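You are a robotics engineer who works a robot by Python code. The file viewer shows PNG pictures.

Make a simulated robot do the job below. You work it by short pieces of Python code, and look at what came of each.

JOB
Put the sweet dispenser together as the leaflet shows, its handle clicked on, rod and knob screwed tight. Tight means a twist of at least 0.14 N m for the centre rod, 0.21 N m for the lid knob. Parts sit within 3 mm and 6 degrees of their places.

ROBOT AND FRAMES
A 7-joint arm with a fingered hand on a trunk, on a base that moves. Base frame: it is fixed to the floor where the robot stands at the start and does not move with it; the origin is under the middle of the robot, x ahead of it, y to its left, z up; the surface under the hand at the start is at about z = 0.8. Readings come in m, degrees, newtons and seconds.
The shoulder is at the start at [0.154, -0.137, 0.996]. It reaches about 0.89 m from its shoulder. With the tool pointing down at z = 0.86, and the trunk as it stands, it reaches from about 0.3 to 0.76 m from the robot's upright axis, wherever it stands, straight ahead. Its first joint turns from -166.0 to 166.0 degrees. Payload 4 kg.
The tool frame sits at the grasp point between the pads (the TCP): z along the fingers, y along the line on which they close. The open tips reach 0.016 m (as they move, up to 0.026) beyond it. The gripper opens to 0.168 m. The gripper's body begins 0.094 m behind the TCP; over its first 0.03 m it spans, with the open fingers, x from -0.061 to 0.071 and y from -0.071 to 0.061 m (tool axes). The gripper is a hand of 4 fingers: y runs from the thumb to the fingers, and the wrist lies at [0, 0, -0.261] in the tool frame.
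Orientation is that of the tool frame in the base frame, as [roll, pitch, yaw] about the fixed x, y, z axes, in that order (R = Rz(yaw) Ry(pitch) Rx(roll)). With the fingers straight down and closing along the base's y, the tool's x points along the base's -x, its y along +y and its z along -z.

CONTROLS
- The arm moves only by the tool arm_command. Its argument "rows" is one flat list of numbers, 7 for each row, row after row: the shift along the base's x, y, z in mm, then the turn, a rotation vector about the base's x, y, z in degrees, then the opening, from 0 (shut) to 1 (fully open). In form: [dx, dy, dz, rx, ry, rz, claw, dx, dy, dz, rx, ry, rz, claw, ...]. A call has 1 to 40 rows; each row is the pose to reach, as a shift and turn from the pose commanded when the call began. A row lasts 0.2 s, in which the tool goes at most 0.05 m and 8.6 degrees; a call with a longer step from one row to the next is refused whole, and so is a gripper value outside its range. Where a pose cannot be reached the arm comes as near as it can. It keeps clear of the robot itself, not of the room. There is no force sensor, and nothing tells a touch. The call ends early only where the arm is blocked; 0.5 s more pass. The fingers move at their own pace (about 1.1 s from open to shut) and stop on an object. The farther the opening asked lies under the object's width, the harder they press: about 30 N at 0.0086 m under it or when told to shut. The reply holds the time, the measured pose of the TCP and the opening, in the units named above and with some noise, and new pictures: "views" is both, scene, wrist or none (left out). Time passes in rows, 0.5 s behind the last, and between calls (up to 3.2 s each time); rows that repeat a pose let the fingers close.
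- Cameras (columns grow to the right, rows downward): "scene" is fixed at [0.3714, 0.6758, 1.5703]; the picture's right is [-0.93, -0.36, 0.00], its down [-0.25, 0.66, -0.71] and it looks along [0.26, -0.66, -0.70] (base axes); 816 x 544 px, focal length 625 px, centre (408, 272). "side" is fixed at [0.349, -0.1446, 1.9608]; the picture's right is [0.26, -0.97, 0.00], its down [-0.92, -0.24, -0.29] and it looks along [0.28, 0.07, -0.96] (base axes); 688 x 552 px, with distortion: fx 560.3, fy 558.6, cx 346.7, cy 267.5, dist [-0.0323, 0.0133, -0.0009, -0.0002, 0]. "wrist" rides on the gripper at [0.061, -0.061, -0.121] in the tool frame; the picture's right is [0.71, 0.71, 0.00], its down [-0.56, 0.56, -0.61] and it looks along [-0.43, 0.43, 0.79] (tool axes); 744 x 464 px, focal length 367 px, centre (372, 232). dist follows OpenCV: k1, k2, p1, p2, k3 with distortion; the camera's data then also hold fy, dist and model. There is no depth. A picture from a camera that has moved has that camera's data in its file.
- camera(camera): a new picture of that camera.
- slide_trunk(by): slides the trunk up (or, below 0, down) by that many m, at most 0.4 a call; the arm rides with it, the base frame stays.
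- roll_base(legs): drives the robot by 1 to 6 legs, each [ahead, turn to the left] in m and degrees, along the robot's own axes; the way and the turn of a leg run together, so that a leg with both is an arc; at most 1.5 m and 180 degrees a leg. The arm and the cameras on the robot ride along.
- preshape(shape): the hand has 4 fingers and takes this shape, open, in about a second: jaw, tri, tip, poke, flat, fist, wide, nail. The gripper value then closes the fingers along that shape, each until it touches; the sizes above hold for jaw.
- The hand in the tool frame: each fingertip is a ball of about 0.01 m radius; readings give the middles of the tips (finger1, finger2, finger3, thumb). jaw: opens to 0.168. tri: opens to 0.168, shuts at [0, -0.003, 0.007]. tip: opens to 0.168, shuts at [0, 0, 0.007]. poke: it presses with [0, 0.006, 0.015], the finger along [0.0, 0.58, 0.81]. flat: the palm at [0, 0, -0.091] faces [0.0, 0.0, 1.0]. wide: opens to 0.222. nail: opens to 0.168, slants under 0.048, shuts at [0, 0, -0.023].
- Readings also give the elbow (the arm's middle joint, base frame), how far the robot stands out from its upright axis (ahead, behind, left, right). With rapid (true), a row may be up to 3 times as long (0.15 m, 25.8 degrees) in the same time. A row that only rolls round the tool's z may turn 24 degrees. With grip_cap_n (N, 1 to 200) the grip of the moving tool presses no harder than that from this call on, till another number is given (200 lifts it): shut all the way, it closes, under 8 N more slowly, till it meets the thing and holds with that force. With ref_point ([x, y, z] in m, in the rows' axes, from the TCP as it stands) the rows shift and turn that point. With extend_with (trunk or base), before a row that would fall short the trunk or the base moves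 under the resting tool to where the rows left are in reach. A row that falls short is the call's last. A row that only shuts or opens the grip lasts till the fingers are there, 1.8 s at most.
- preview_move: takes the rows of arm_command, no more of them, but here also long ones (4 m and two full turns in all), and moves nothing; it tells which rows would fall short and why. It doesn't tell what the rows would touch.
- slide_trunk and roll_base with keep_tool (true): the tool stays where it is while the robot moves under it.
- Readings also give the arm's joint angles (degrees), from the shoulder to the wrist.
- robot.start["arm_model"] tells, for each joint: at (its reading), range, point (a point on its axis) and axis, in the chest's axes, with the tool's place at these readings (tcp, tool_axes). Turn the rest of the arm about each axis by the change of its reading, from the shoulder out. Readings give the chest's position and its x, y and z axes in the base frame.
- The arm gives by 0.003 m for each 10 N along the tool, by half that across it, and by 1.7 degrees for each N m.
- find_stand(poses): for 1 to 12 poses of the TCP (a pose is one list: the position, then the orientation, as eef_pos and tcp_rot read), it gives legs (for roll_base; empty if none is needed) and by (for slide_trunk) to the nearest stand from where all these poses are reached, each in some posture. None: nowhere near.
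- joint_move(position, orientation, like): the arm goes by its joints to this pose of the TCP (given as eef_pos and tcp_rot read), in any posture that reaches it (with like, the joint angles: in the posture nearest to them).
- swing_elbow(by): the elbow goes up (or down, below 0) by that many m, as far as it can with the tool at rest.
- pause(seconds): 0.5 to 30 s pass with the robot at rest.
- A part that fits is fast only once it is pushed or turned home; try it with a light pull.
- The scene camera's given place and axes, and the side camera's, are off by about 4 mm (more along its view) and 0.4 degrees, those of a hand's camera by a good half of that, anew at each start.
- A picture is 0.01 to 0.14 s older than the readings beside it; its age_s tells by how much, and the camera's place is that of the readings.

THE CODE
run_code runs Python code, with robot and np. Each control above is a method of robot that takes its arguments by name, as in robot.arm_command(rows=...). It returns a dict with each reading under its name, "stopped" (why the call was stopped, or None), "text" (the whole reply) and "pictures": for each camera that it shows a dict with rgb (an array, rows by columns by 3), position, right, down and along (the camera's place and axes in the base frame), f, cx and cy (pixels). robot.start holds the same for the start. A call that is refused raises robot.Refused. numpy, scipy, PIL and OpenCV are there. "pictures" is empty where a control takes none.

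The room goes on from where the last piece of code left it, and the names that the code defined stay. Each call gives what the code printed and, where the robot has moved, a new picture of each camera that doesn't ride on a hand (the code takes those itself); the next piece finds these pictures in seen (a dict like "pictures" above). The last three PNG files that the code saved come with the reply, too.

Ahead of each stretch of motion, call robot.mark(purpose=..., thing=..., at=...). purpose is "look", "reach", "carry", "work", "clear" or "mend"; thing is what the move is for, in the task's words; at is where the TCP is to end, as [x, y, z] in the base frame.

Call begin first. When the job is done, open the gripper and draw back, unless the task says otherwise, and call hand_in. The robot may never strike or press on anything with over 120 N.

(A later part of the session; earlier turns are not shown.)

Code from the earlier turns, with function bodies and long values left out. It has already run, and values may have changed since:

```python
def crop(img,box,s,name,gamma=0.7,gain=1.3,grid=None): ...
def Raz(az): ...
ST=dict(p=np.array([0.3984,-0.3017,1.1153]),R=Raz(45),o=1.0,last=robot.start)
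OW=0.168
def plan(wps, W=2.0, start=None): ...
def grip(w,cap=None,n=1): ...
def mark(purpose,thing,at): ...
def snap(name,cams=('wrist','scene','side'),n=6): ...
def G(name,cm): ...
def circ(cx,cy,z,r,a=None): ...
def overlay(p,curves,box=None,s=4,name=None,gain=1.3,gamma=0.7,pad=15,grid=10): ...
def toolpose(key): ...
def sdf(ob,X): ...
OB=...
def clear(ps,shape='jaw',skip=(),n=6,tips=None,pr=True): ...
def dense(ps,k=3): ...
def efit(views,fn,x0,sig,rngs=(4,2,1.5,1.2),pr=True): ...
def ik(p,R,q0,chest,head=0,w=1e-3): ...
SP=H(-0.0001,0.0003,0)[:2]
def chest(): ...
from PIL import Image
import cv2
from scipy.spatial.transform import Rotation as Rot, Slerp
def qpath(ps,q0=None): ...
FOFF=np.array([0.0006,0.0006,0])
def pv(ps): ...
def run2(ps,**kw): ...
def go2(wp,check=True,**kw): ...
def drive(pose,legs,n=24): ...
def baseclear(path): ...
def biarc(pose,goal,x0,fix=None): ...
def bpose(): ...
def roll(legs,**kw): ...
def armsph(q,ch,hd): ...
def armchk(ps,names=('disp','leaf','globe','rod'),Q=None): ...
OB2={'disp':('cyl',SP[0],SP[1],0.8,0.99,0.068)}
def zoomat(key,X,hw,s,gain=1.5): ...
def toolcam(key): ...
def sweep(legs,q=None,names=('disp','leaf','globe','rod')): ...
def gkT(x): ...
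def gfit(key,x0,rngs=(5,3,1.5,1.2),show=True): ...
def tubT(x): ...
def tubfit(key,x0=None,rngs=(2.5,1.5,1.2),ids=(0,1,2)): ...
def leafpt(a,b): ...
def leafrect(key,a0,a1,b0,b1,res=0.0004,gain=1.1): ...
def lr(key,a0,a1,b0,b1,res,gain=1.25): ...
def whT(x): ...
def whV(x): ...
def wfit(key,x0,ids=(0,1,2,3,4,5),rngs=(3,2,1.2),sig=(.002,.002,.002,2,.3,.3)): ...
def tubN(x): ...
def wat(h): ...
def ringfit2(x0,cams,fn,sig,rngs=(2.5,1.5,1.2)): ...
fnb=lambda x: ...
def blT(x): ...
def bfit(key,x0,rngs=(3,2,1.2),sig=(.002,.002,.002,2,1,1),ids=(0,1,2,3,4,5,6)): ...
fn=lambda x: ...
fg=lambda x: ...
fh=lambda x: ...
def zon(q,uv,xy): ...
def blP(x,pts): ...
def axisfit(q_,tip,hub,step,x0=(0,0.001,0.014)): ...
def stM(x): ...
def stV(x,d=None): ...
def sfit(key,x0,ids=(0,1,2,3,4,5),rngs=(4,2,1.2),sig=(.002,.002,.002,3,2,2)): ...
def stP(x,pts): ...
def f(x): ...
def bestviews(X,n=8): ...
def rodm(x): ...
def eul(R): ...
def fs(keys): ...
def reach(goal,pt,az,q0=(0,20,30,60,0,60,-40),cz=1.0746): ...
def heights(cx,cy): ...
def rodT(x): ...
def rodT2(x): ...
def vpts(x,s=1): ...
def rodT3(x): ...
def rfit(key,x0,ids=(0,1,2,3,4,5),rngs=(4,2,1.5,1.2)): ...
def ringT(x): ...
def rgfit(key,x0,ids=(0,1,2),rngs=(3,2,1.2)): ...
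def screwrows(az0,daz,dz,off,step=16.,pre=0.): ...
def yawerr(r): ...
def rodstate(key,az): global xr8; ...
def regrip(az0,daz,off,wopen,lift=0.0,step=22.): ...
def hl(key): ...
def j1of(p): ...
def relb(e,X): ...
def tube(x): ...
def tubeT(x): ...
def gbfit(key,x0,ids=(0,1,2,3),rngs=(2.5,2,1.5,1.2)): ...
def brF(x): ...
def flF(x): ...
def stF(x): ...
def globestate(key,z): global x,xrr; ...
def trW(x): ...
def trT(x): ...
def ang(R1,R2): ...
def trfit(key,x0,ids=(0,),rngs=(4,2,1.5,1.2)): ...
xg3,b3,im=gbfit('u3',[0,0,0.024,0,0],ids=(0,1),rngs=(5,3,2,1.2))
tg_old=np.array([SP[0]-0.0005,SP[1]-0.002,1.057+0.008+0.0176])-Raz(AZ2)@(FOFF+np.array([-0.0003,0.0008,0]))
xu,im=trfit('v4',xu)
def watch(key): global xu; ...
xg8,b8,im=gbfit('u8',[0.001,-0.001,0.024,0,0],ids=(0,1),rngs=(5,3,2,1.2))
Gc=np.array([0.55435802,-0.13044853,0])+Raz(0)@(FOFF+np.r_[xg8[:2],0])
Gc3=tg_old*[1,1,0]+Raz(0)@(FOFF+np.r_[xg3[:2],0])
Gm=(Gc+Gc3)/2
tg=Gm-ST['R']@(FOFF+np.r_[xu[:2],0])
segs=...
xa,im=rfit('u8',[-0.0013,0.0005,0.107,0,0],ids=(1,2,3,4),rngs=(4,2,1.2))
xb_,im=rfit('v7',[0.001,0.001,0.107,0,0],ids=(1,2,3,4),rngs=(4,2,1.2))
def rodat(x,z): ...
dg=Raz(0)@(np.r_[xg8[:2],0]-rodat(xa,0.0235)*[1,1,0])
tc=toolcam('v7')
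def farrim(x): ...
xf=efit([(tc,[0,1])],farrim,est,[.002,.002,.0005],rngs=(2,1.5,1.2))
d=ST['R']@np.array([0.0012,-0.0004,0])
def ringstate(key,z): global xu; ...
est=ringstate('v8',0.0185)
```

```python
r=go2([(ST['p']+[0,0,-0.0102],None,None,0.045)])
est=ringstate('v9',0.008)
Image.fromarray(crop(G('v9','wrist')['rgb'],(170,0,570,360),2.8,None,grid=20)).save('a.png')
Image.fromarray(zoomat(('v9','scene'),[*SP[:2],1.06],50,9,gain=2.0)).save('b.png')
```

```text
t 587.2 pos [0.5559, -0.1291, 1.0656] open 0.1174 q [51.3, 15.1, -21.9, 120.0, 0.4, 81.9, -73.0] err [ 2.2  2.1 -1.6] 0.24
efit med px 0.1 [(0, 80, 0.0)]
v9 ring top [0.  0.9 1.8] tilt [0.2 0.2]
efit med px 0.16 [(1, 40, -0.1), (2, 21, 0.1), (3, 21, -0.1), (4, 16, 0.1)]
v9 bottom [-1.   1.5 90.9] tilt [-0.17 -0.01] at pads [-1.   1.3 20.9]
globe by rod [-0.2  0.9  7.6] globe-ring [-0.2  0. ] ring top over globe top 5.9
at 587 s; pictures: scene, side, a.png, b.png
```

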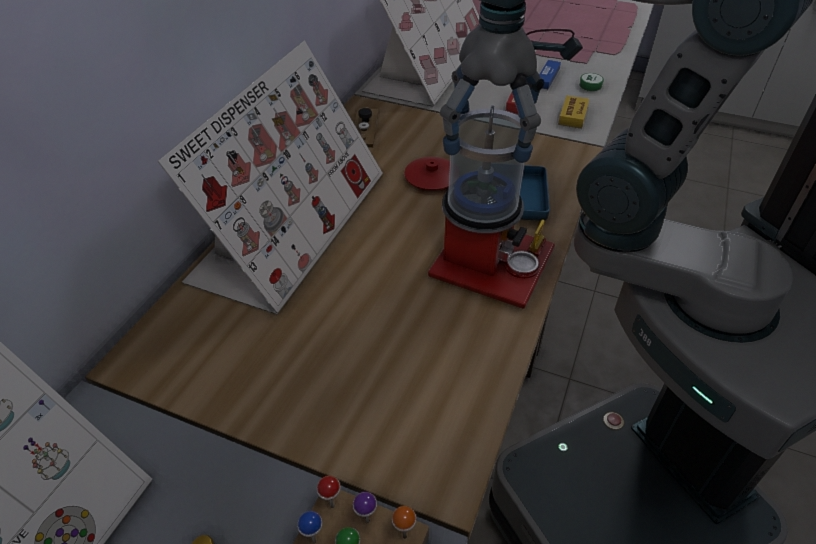

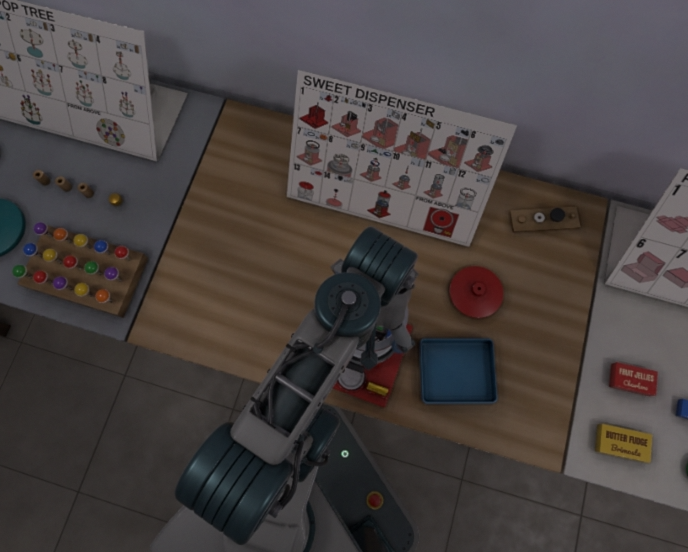

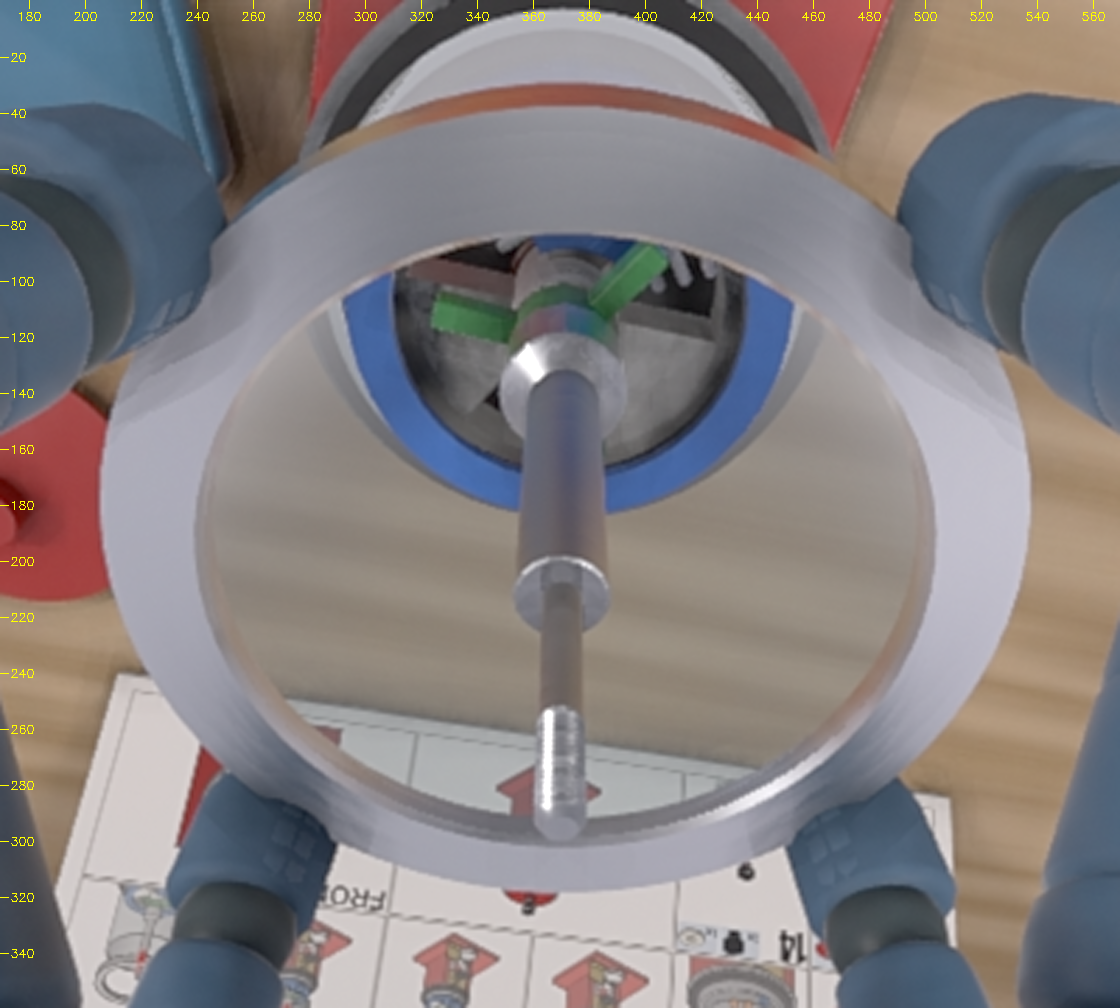

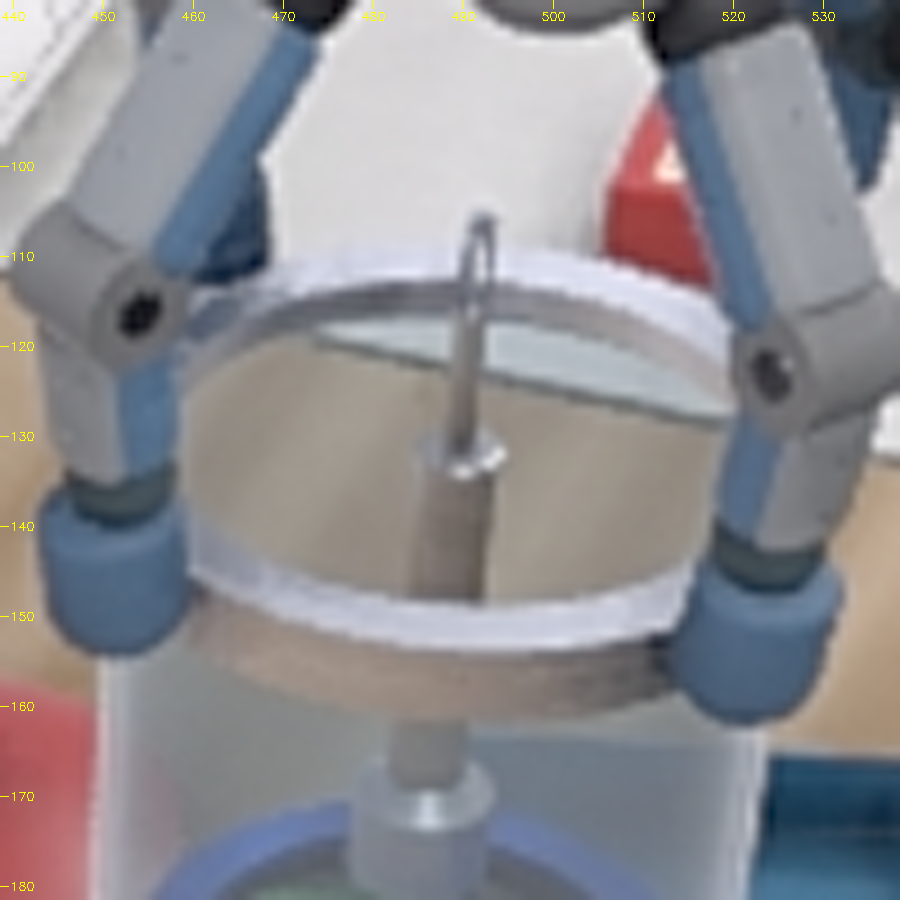

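```python
p0=ST['p'].copy(); R0=ST['R']
mark('clear','silver top ring',p0+[0,0,0.085])
ps=[(p0+[0,0,-0.0005],R0,0.142/OW)]*3
ps+=plan([(p0+[0,0,0.03],None,0.146,0.4),(p0+[0,0,0.085],None,0.146,0.6)],start=dict(p=p0+[0,0,-0.0005],R=R0,o=0.142/OW))
r=run2(ps)
snap('w0')
xu,im=trfit('w0',[0,0.001,0.088,0,0],rngs=(6,3,2,1.2)); Image.fromarray(im).save('a.png')
xb_,im=rfit('w0',[-0.001,0.0015,0.176,0,0],ids=(1,2,3,4),rngs=(4,2,1.2))
print('ring-rod',((xu[:2]-rodat(xb_,xu[2])[:2])*1e3).round(1),'ring top over rod bottom',(xb_[2]-xu[2])*1e3)
Image.fromarray(zoomat(('w0','scene'),[*SP[:2],1.01],70,6.5,gain=2.0)).save('b.png')
OB['topring']=('cyl',SP[0],SP[1],1.048,1.063,0.063,0.05); OB2['globe']=('cyl',SP[0],SP[1],0.93,1.063,0.063)
```

```text
t 590.0 pos [0.5543, -0.1291, 1.1519] open 0.146 q [51.8, 14.3, -19.9, 101.3, -0.4, 98.5, -72.0] err [ 0.6  2.1 -0.3] 0.2
efit med px 0.06 [(0, 88, 0.0)]
w0 ring top [-1.1  0.8 87.9] tilt [0.02 0.08]
efit med px 0.11 [(1, 40, 0.0), (2, 21, 0.0), (3, 21, -0.0), (4, 21, 0.0)]
w0 bottom [ -1.9   1.2 175.9] tilt [-0.17 -0.04] at pads [ -1.8   1.  105.9]
ring-rod [ 0.7 -0.2] ring top over rod bottom 88.04304939488348
at 590 s; pictures: scene, side, a.png, b.png
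```

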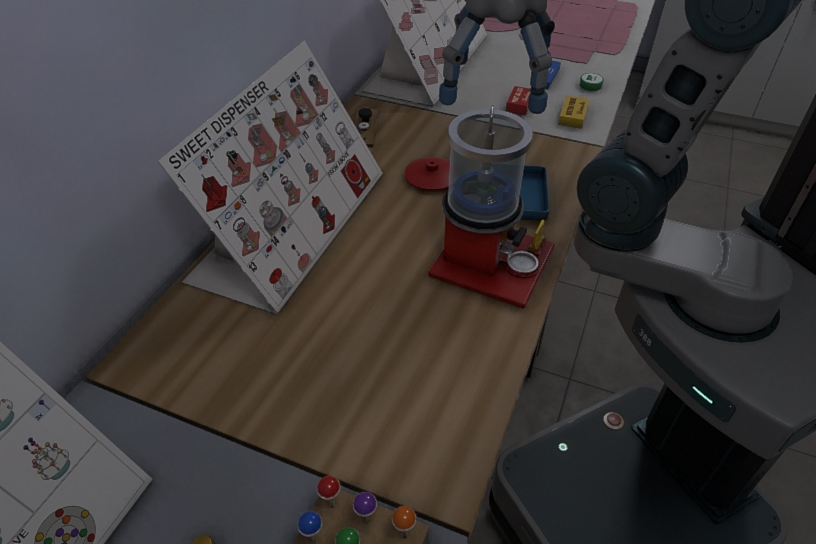

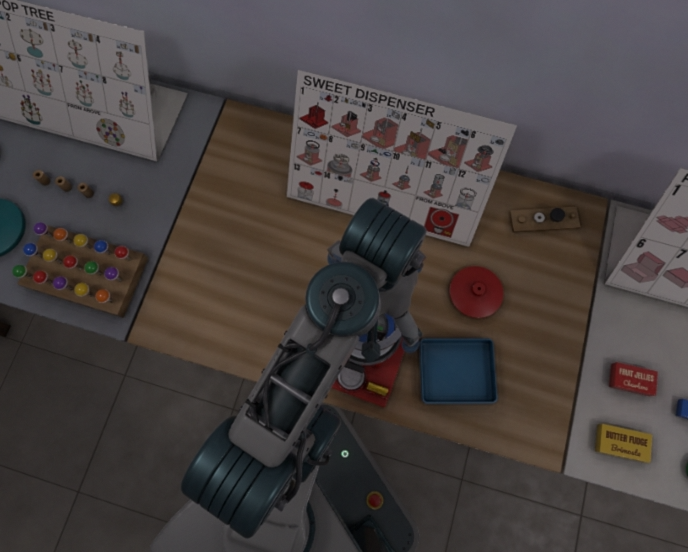

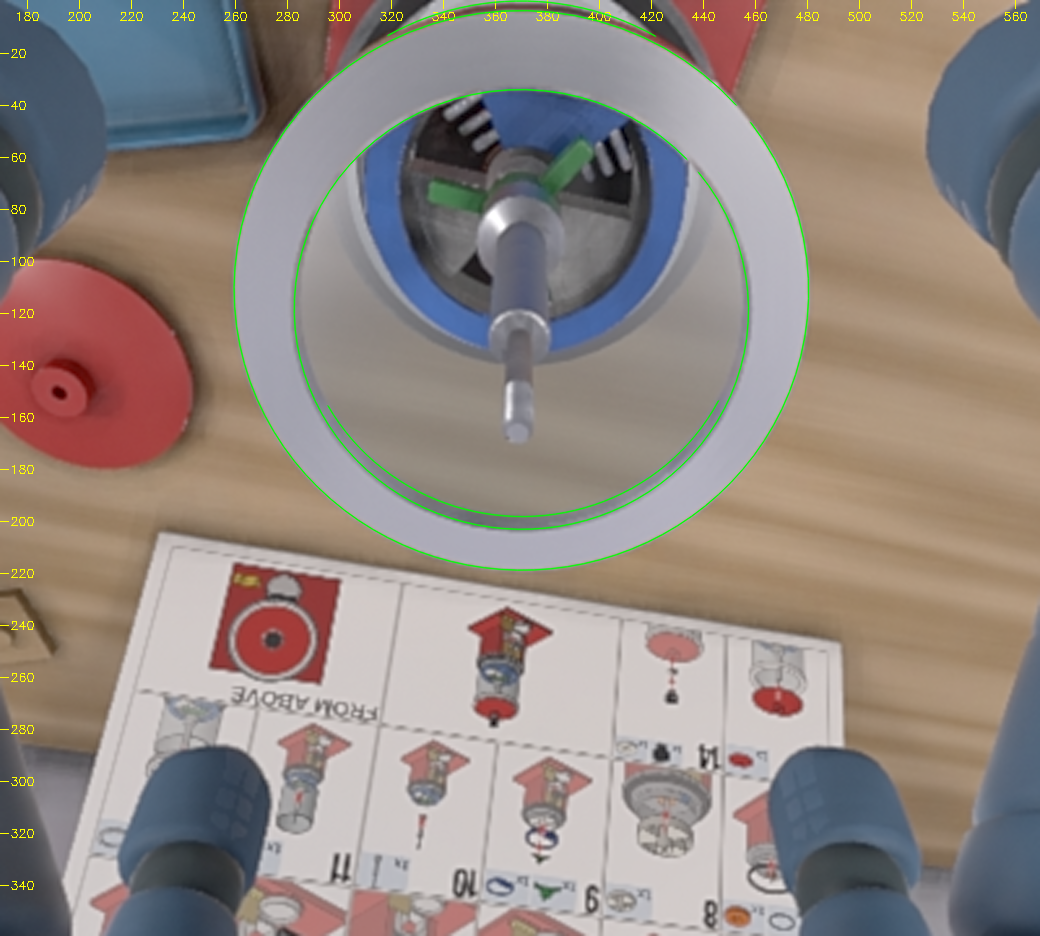

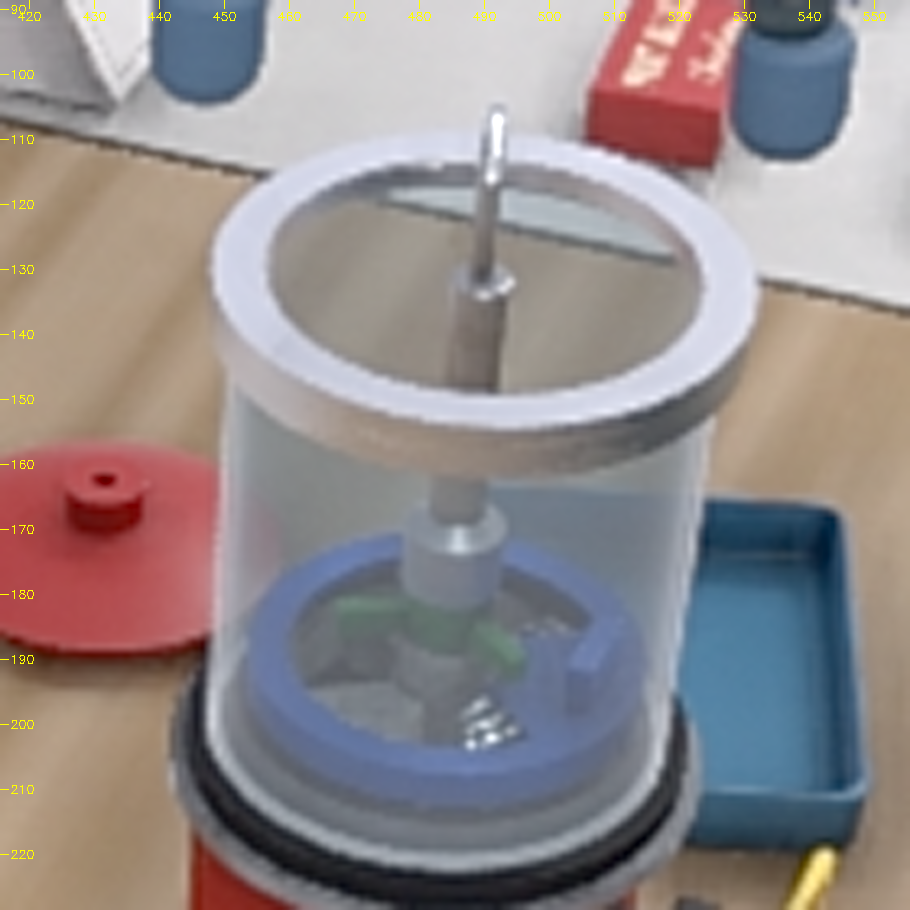

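```python
def lidW(x):
    cx,cy,zr,rr,zh,rh,zb,ri=x; return [circ(cx,cy,zr,rr),circ(cx,cy,zh,rh),circ(cx,cy,zb,rh),circ(cx,cy,zh,ri)]
vs=[G('t0','wrist'),G('t7','wrist'),G('ref10','scene'),G('ref10','side')]
x=efit([(v,[0,1,3]) if v['cam']=='wrist' else (v,[0,1]) for v in vs],lidW,[0.7155,-0.332,0.808,0.057,0.831,0.0115,0.821,0.0035],[.003,.003,.004,.002,.003,.002,.002,.001],rngs=(3,2,1.5,1.2)); print(x.round(4)); xl=x
ims=[overlay(v,lidW(x),s=None,pad=8,gain=1.7) for v in vs]
Image.fromarray(np.vstack([np.hstack([cv2.resize(i,(600,480)) for i in ims[:2]]),np.hstack([cv2.resize(i,(600,480)) for i in ims[2:]])])).save('a.png')
print(bestviews([0.7155,-0.332,0.82],10))
Image.fromarray(zoomat(('ref9','scene'),[0.7155,-0.332,0.815],34,14,gain=2.4)).save('b.png')
```

```text
efit med px 0.22 [(0, 33, -0.2), (1, 44, -0.0), (3, 36, -0.1), (0, 90, 0.1), (1, 90, 0.1), (3, 90, 0.0), (0, 87, -0.1), (1, 59, 0.2), (0, 88, -0.0), (1, 90, -0.2)]
[ 0.7152 -0.3304  0.8093  0.0569  0.8336  0.0129  0.821   0.0033]
[(np.float64(0.177), 'k2', 526, 320), (np.float64(0.177), 'k3', 526, 320), (np.float64(0.206), 'k1', 505, 265), (np.float64(0.213), 'box2', 91, 196), (np.float64(0.24), 'box1', 120, 164), (np.float64(0.241), 'm2', 461, 387), (np.float64(0.241), 'm3', 461, 387), (np.float64(0.286), 'k4', 395, 215), (np.float64(0.287), 'm4', 447, 312), (np.float64(0.3), 'sign4', 692, 266)]
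at 590 s; pictures: a.png, b.png
```

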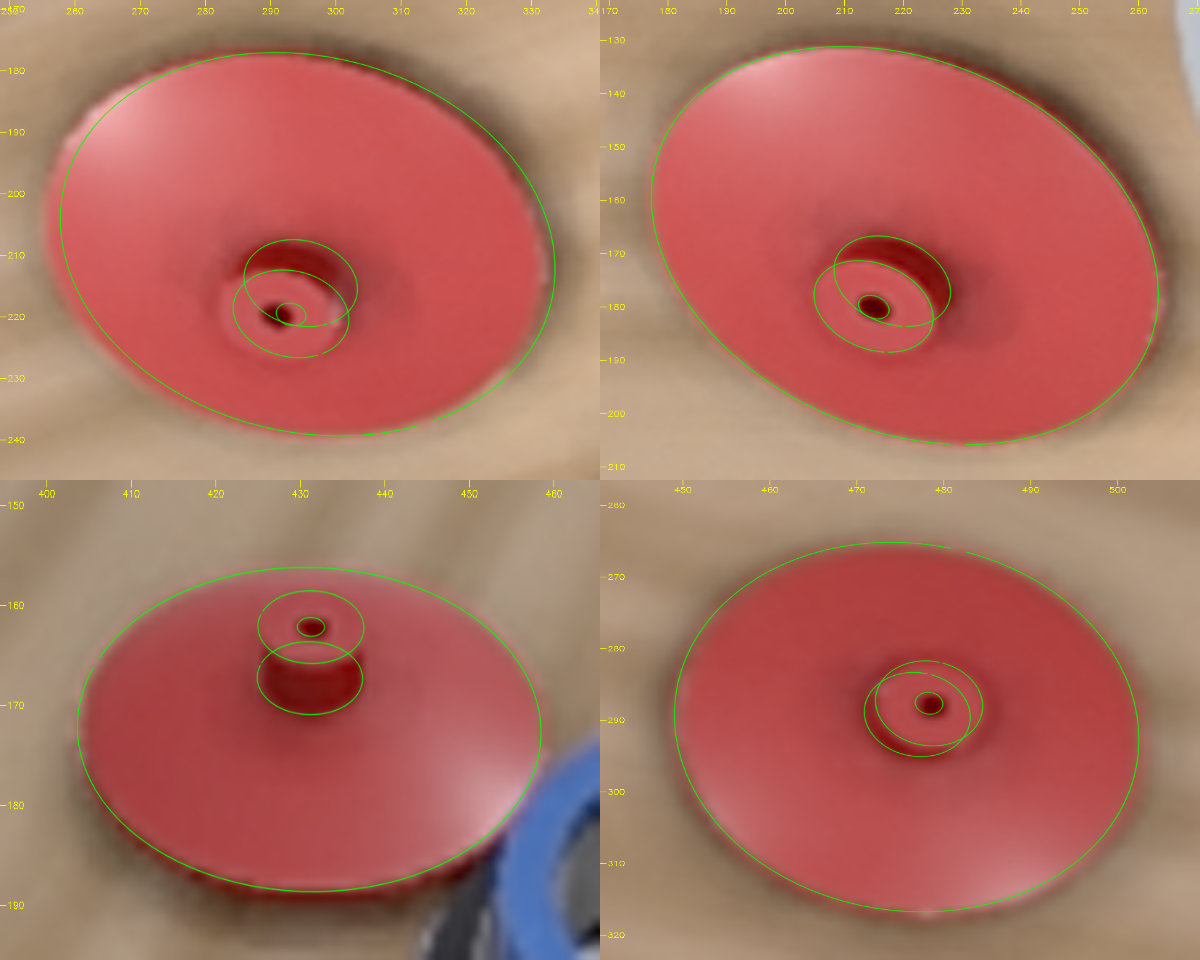

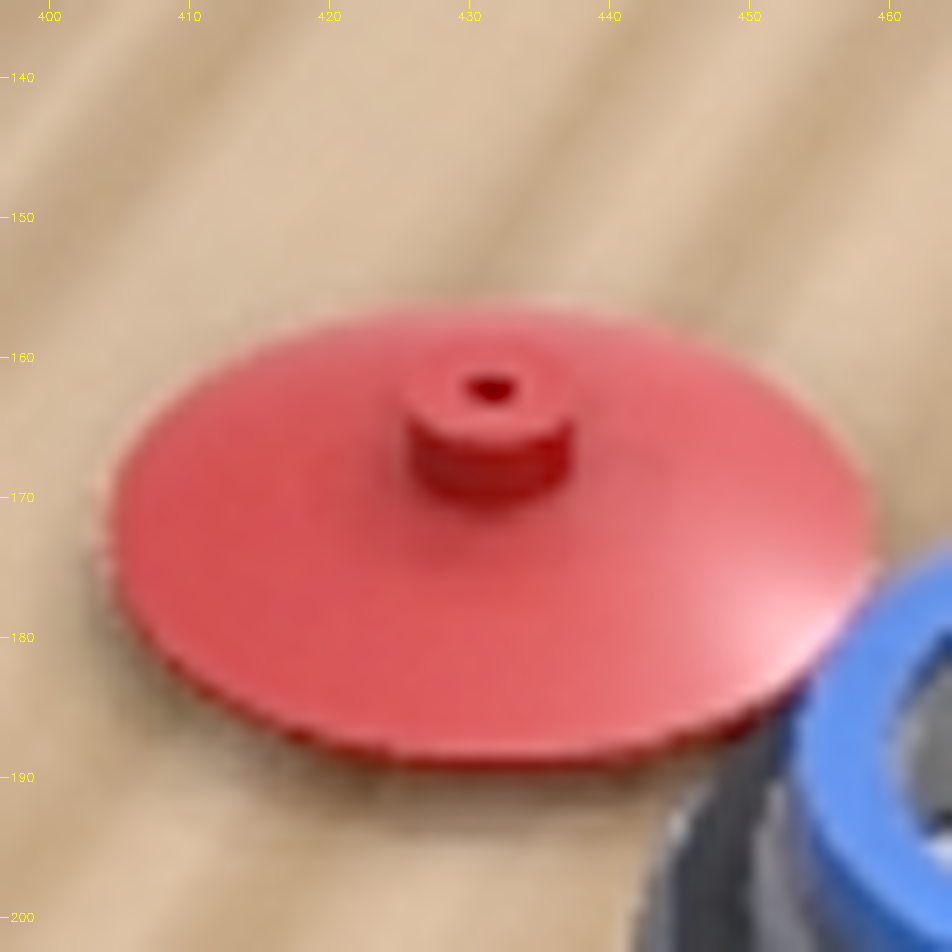

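```python
OB['lid']=('cyl',0.7152,-0.3312,0.8,0.819,0.057); OB['lidhub']=('cyl',0.7152,-0.3312,0.8,0.8335,0.013)
OB2['disp']=('cyl',SP[0],SP[1],0.8,0.935,0.068)
AZ=10.; Xl=np.array([0.7152,-0.3312,0.838]); hov=Xl+[0,0,0.04]-Raz(AZ)@FOFF
wp=[([0.61,-0.20,1.155],Raz(AZ),0.11,0.7),([0.685,-0.295,1.07],Raz(AZ),0.07,0.8),([0.712,-0.329,0.93],Raz(AZ),0.06,0.8),(hov,Raz(AZ),0.056,0.5)]
ps=plan(wp+[(Xl,None,0.05,0.3)]); clear(dense(ps)); Q=qpath(ps); armchk(ps,names=('disp','leaf','globe','rod'),Q=Q); print(pv(ps)[:40]); print(Q[::3].round(0))
for q0 in ([60,25,40,80,0,60,-90],[90,-20,40,80,0,60,-90],[50,40,40,80,0,60,-90]):
    q,e=ik(Xl,Raz(AZ),np.array(q0,float),*chest()); S=armsph(q,*chest()); print(q,e,{n:round((sdf(OB2[n],S[:,:3])-S[:,3]).min(),3) for n in('disp','globe','rod')})
```

```text
clear: lid 1.8(r56,f0), lidhub 11.8(r56,f2), table 21.3(r56,f0), rod 33.8(r9,f0), apron 45.8(r56,f0), topring 46.3(r17,f0)
arm: {'disp': (96, 18, 3), 'leaf': (156, 18, 15), 'globe': (52, 18, 7), 'rod': (69, 18, 8)} ik err 0.0 margin [ 98. 121.  66.  48.  84.  16.  86.] end [ 66.  14.  41.  88.  -0.  52. -86.]
every row is in reach
fingertips at the 
[[ 53.  14. -18. 100.   0.  99. -73.   0.]
 [ 59.  13.  -4.  87.   0.  97. -79.   0.]
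 [ 63.  13.  10.  81.  -0.  89. -83.   0.]
 [ 65.  13.  22.  82.  -0.  77. -85.   0.]
 [ 66.  14.  32.  85.  -0.  63. -86.   0.]
 [ 66.  14.  38.  87.  -0.  55. -86.   0.]
 [ 66.  14.  41.  88.  -0.  52. -86.   0.]]
[ 57.2  25.4  42.5  84.7  -0.   52.8 -89. ] 0.0 {'disp': np.float64(0.094), 'globe': np.float64(0.046), 'rod': np.float64(0.06)}
[ 89.9 -19.1  41.4  86.6  -0.   52.  -77.1] 0.0 {'disp': np.float64(0.13), 'globe': np.float64(0.082), 'rod': np.float64(0.101)}
[ 48.   37.4  45.3  79.5  -0.   55.2 -91.8] 0.0 {'disp': np.float64(0.1), 'globe': np.float64(0.043), 'rod': np.float64(0.052)}
at 590 s; pictures: scene, side
```

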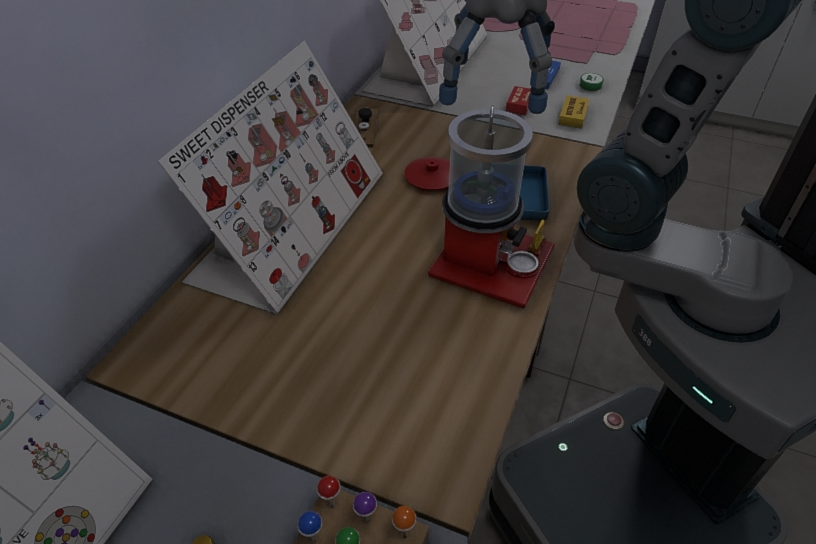

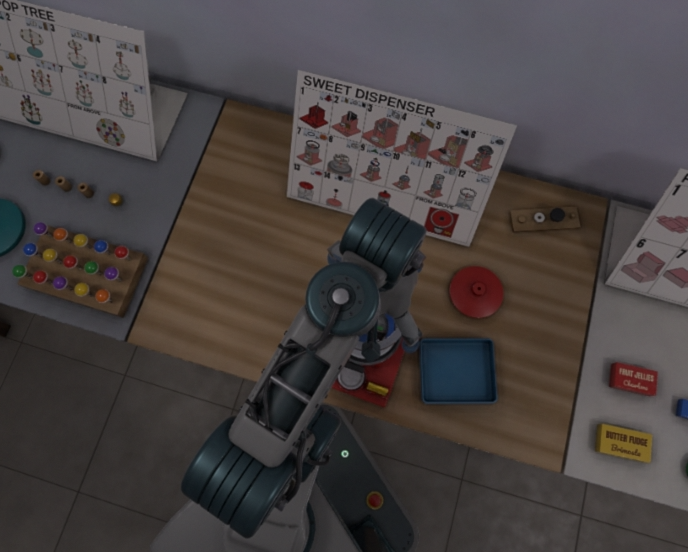

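```python
gR=np.array([0.195,-0.325,-30.])
lg=biarc(bpose(),gR,[-0.25,-78,0.35,0],fix=lambda v:v[3]); sweep(lg,names=('disp','leaf','globe','rod','leaf3'))
mark('reach','red lid',Xl)
r=roll([lg[0]])
lg2=biarc(bpose(),gR,[0.17,0,0.17,0]); print(lg2)
best=min(((np.linalg.norm((drive(bpose(),[[d_,t_]])[-1]-gR)*[1,0.6,0.001]),round(d_,3),t_) for d_ in np.arange(0.28,0.45,0.003) for t_ in np.arange(-10,10.1,0.5))); print(best); lg1=[[float(best[1]),float(best[2])]]; sweep(lg1,names=('disp','leaf','globe','rod','leaf3')); print(drive(bpose(),lg1)[-1])
```

```text
legs [[-0.2855, -78.8], [0.3681, -0.0]] base/chest clear (np.float64(0.043), np.float64(0.001)) {'disp': np.float64(0.096), 'leaf': np.float64(0.324), 'globe': np.float64(0.064), 'rod': np.float64(0.036), 'leaf3': np.float64(0.392)} tcp end [ 0.247 -0.741  1.15 ] x range -0.12 0.19
t 593.6 None base [-0.1278, -0.1459, -27.6] tcp [-0.0617, -0.5594, 1.1503] [-180.0, -0.2, 68.3] q [51.9, 14.2, -19.8, 101.4, 0.0, 98.5, -72.4] open 0.146
[[0.1846, -1.6], [0.1846, -0.8]]
(np.float64(0.0009026225489656794), np.float64(0.37), np.float64(-3.0))
legs [[0.37, -3.0]] base/chest clear (np.float64(0.042), np.float64(-0.0)) {'disp': np.float64(0.242), 'leaf': np.float64(0.511), 'globe': np.float64(0.246), 'rod': np.float64(0.302), 'leaf3': np.float64(0.45)} tcp end [ 0.243 -0.742  1.151] x range -0.13 0.2
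[  0.19545886  -0.32582357 -30.6       ]
at 594 s; pictures: scene, side
```

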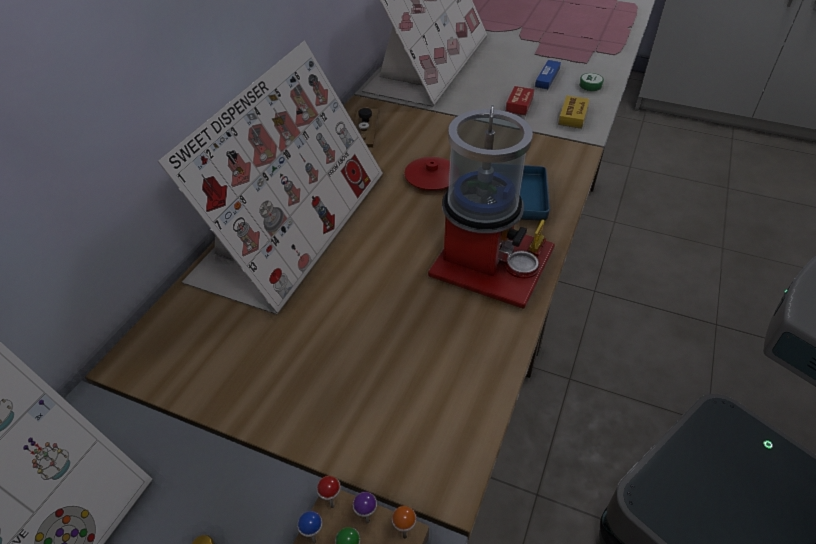

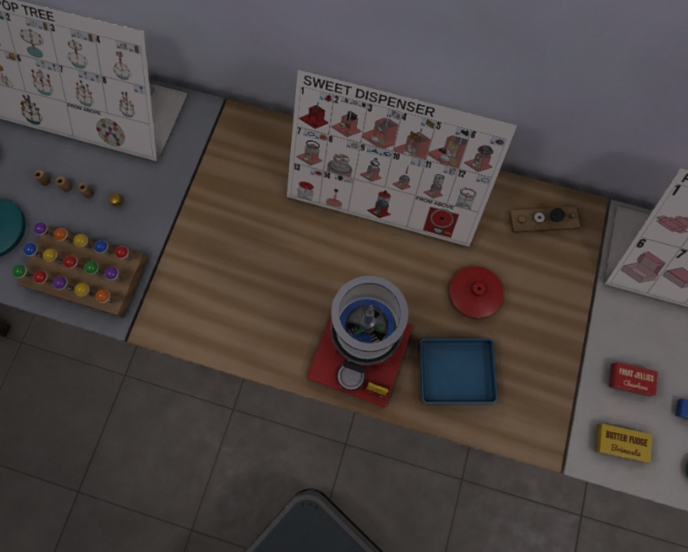

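```python
snap('ref12',cams=('scene','side'),n=10)
r=roll(lg1)
j=j1of(bpose()); print('knob',np.linalg.norm(j-[0.9255,-0.4675]),'SP',np.linalg.norm(j-SP[:2]),baseclear([bpose()]))
AZ=10.; hov=Xl+[0,0,0.04]-Raz(AZ)@FOFF
wp=[([0.47,-0.62,1.10],Raz(-40),0.11,0.9),([0.65,-0.44,1.0],Raz(-10),0.07,0.9),([0.708,-0.345,0.925],Raz(AZ),0.06,0.8),(hov,Raz(AZ),0.056,0.5)]
ps=plan(wp); clear(dense(ps)); Q=qpath(ps); armchk(ps,names=('disp','leaf','globe','rod','leaf3'),Q=Q); print(pv(ps)[:40])
```

```text
t 596.0 None base [0.1915, -0.3273, -31.2] tcp [0.2346, -0.7438, 1.1513] [-179.8, -0.1, 65.0] q [51.9, 14.4, -19.8, 101.4, -0.4, 98.5, -72.1] open 0.146
knob 0.69134381429168 SP 0.38850245533416883 (np.float64(0.045), np.float64(0.003))
clear: lidhub 34.5(r65,f1), lid 41.8(r65,f0), table 61.3(r65,f0), tray 74.5(r65,f3), apron 85.8(r65,f0), leaf 86.4(r65,f1)
arm: {'disp': (159, 21, 3), 'leaf': (175, 21, 15), 'globe': (126, 21, 5), 'rod': (181, 21, 15), 'leaf3': (261, 21, 15)} ik err 0.0 margin [113. 121.  51.  18.  83.  16. 100.] end [-26. -13.  11. 126.  -0.  43. -47.]
every row is in reach
fingertips at the
at 596 s; pictures: scene, side
```

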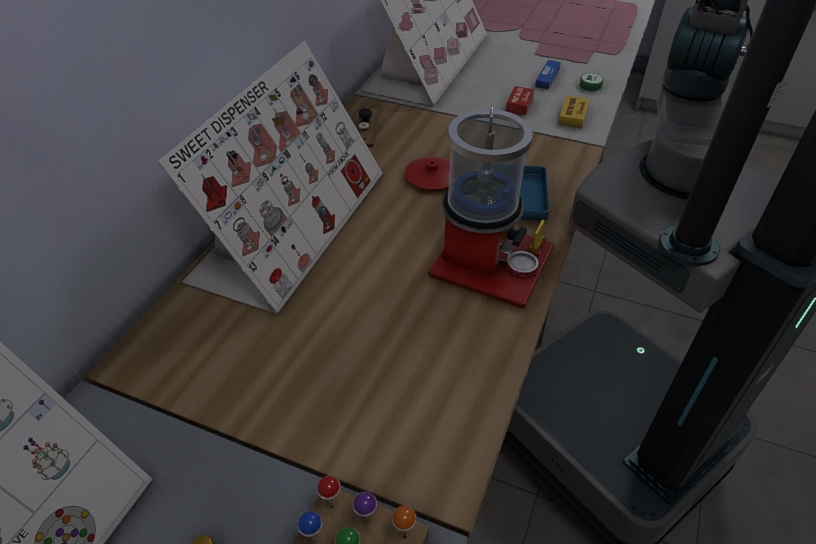

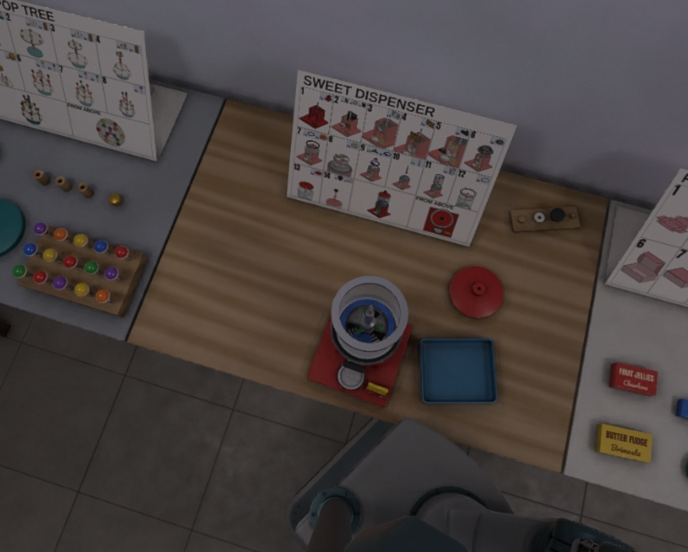

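```python
r=go2(wp)
snap('x1',cams=('wrist',))
def lidT(x):
    cx,cy,zh,ax,ay=x[:5]; rr,dr,rh,hb,ri=(x[5:10] if len(x)>5 else LD); R_=Rot.from_rotvec(np.radians([ax,ay,0])).as_matrix(); o=np.array([cx,cy,zh])
    cur=[circ(0,0,dr,rr),circ(0,0,0,rh,-45+np.arange(-75,76,6)),circ(0,0,hb,rh,-45+np.arange(-55,56,6)),circ(0,0,0,ri,np.arange(0,360,15))]
    return [o+cv@R_.T for cv in cur]
LD=[0.0569,0.0243,0.0129,0.0125,0.0034]
tc=toolcam('x1'); overlay(tc,lidT([0,0,0.0445,0,0]),box=(230,0,510,260),s=4,name='a.png',grid=20)
Image.fromarray(crop(tc['rgb'],(320,110,420,210),9,None,grid=10,gain=1.6)).save('b.png')
```

```text
t 600.8 pos [0.7156, -0.3314, 0.8766] open 0.0544 q [-24.9, -14.7, 11.7, 125.7, -0.1, 42.5, -46.6] err [ 0.3  0.6 -1.4] 0.14
at 601 s; pictures: scene, side, a.png, b.png
```

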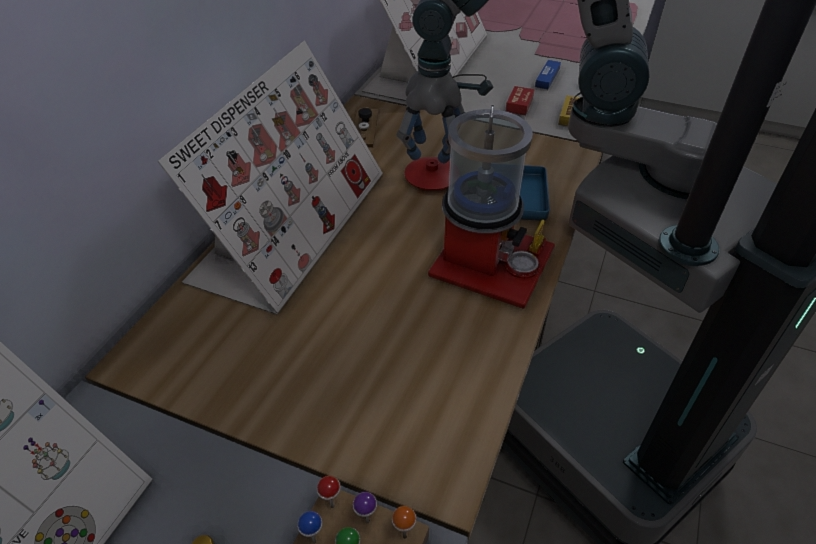

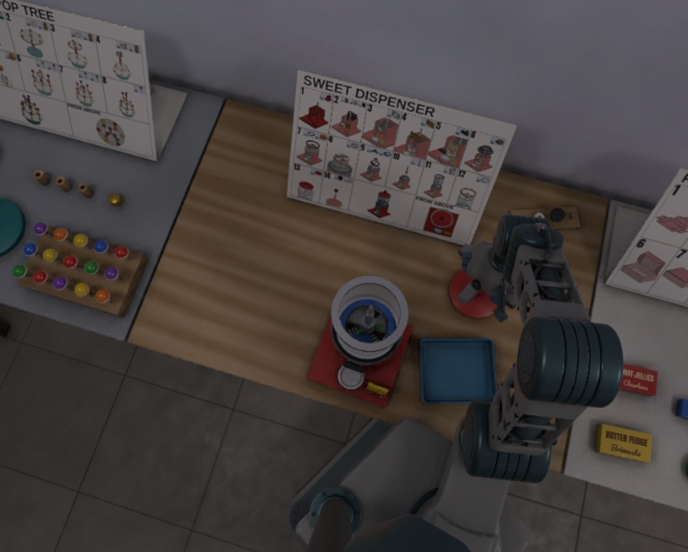

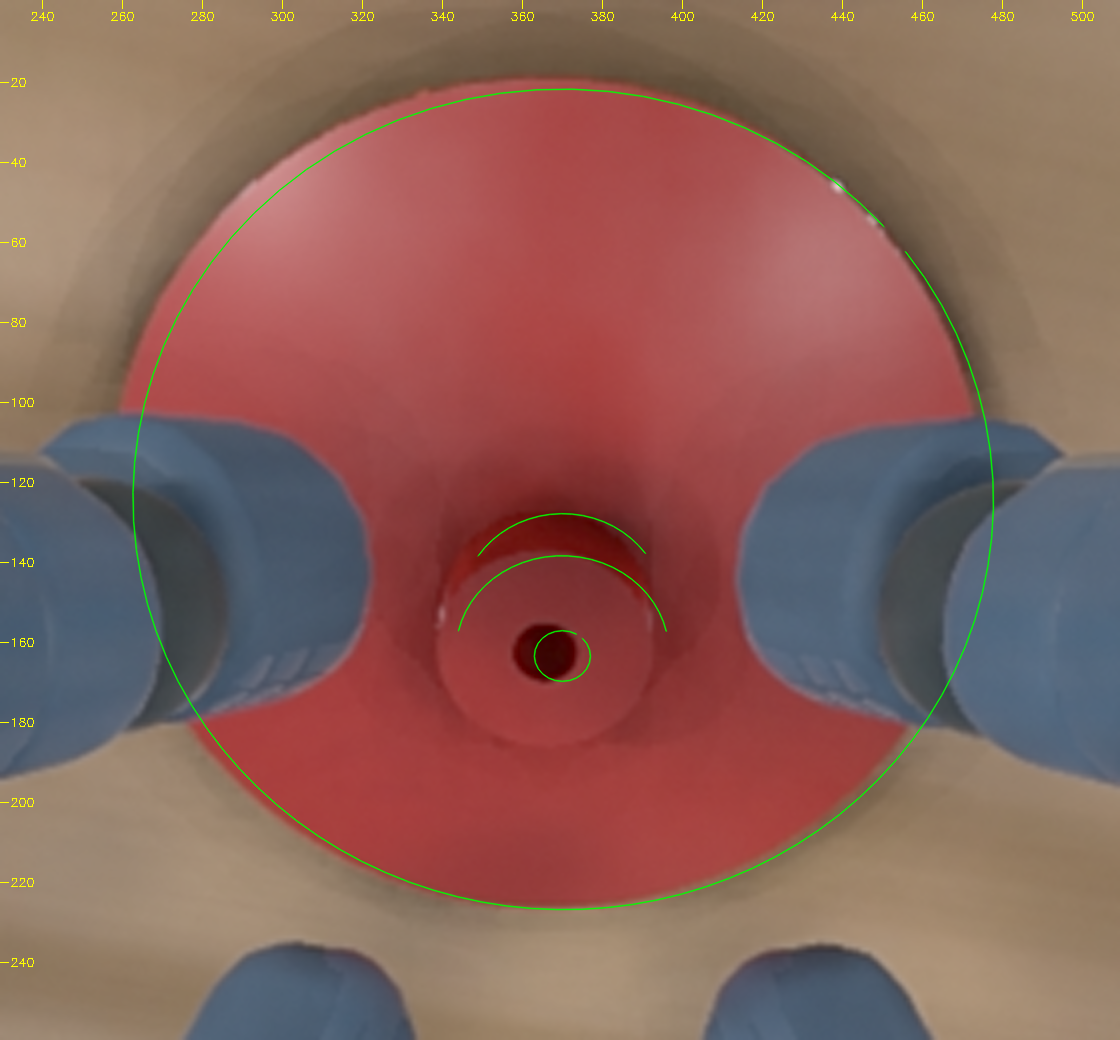

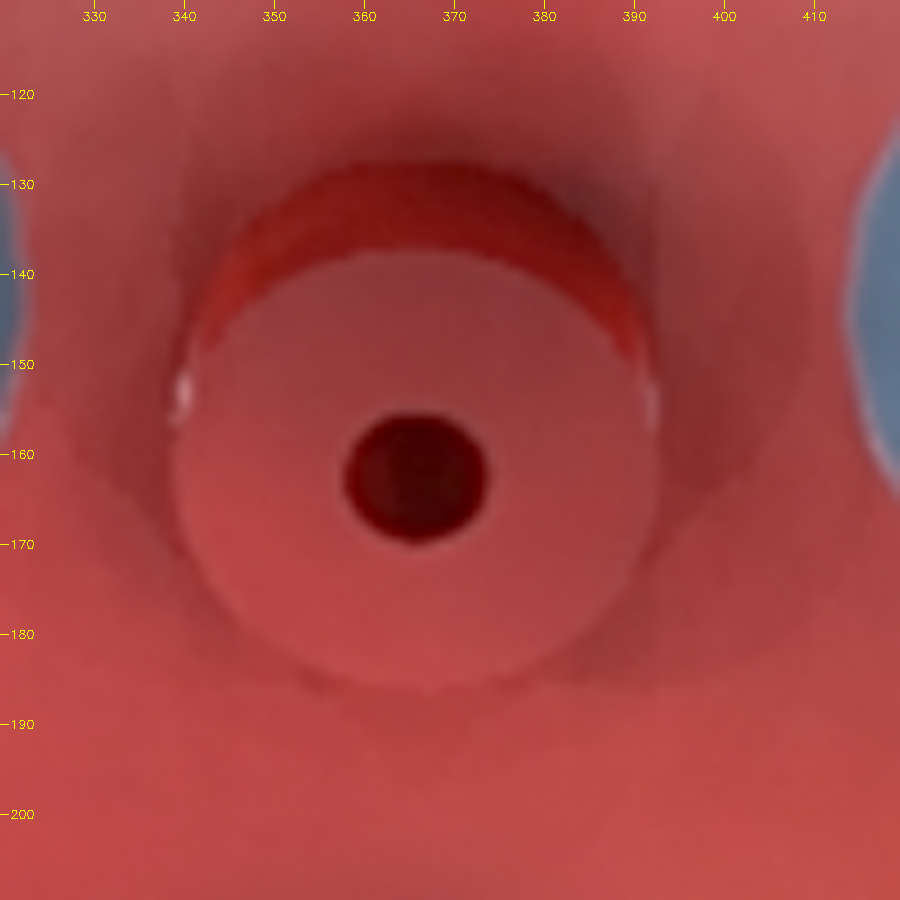

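```python
tc=toolcam('x1')
x=efit([(tc,[0,1,2,3])],lidT,[-0.001,-0.002,0.0445,0,0]+LD,[.002,.002,.003,.2,.2,.0003,.002,.0005,.002,.0005],rngs=(3,2,1.5,1.2)); print((x*[1e3,1e3,1e3,1,1,1e3,1e3,1e3,1e3,1e3]).round(2)); xl1=x
overlay(tc,lidT(x),box=(240,0,500,240),s=4,name='a.png',grid=20)
Pt,Rt=toolpose(('x1','wrist')); print(Pt+Rt@(x[:3]+FOFF), ST['last']['eef_pos'][2]-x[2], ST['last']['eef_pos'][2]-x[2]-x[6])
```

```text
efit med px 0.08 [(0, 71, -0.0), (1, 22, -0.0), (2, 19, -0.0), (3, 24, -0.0)]
[-0.63 -2.31 43.05  0.02  0.06 56.94 24.39 12.97 12.28  3.81]
[ 0.71369635 -0.33105925  0.83379495] 0.8335485078549965 0.8091583316937478
at 601 s; pictures: a.png
```

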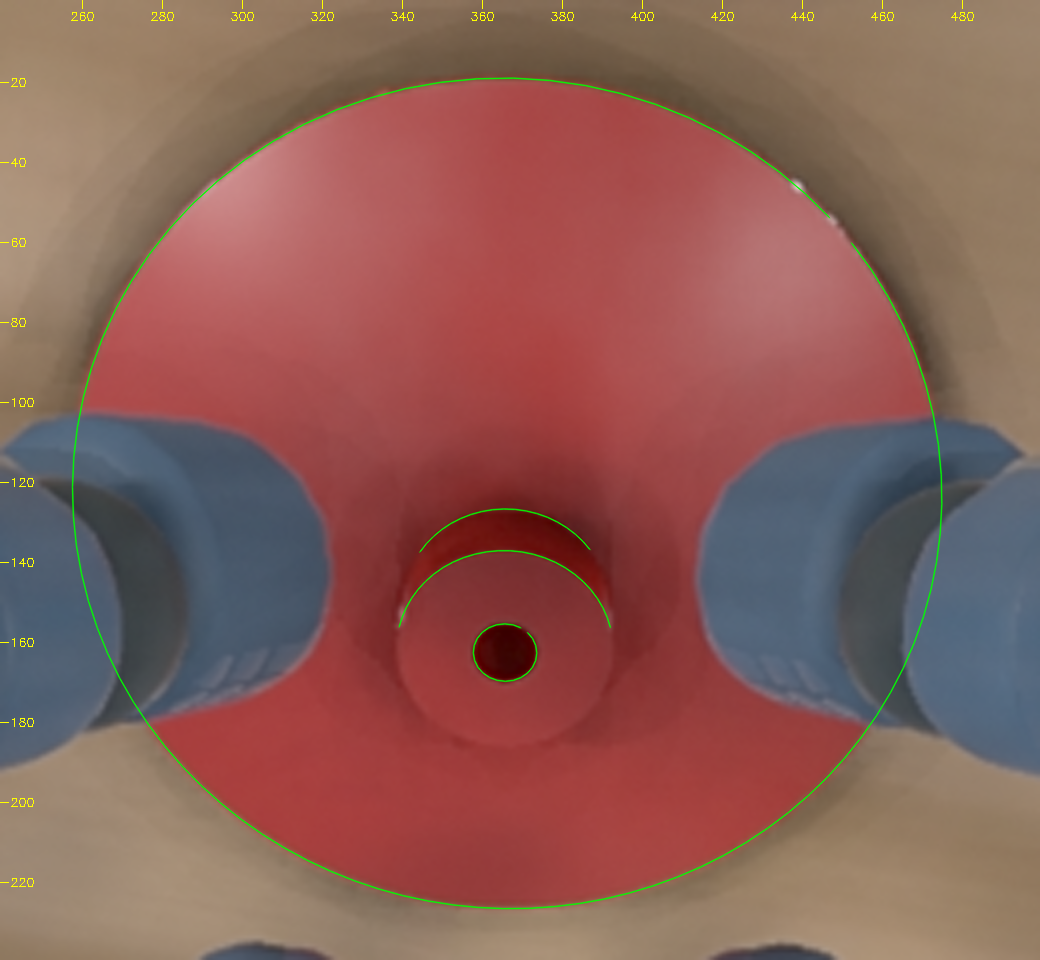

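```python
LD=list(xl1[5:10])
d=Rt@np.array([xl1[0]+0.0003,xl1[1]-0.0006,0]); d[2]=0
p1=ST['p']+d+[0,0,-0.0395]
mark('reach','red lid',p1)
r=go2([(ST['p']+d+[0,0,-0.02],None,0.048,0.3),(p1,None,0.038,0.18)])
snap('x2',cams=('wrist',))
def lfit(key,x0,ids=(0,1,2,3),rngs=(4,2,1.5,1.2)):
    tc=toolcam(key); x=efit([(tc,list(ids))],lidT,x0,[.002,.002,.002,1,1],rngs=rngs); R_=Rot.from_rotvec(np.radians([x[3],x[4],0])).as_matrix()
    print(key,'hub top',(x[:3]*1e3).round(1),'tilt',x[3:5].round(2),'hole 20 below',((x[:3]+R_@[0,0,0.02])*1e3).round(1)); return x,overlay(tc,lidT(x),box=(210,0,530,310),s=3.2,grid=20)
xl,im=lfit('x2',[0,0.0005,0.004,0,0])
r=grip(0.0,cap=18,n=2)
snap('x3',cams=('wrist',))
xl,im=lfit('x3',xl,ids=(0,3)); Image.fromarray(im).save('a.png')
```

```text
t 602.5 pos [0.7145, -0.3347, 0.8372] open 0.0389 q [-24.5, -14.8, 18.0, 127.2, -0.1, 34.7, -46.9] err [ 0.5 -0.1 -1.3] 0.14
efit med px 0.11 [(0, 56, 0.0), (1, 24, -0.0), (2, 19, 0.2), (3, 24, -0.1)]
x2 hub top [ 0.  -0.3  4.1] tilt [0.09 0.02] hole 20 below [ 0.  -0.4 24.1]
t 603.9 pos [0.7146, -0.3346, 0.837] rot [179.9, -0.1, 145.0] open 0.0189 q [-24.5, -14.8, 18.0, 127.2, -0.1, 34.7, -46.9] stopped None err mm [ 0.6  0.  -1.5] deg 0.14
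tips [[0.0192, -0.0002, 0.0061], [-0.0004, 0.0195, 0.0068], [-0.0175, -0.0003, 0.0062], [0.0001, -0.0186, 0.0067]]
efit med px 0.12 [(0, 58, -0.0), (3, 24, -0.1)]
x3 hub top [-0.  -0.1  3.6] tilt [ 0.32 -0.21] hole 20 below [-0.1 -0.2 23.6]
at 604 s; pictures: scene, side, a.png
```

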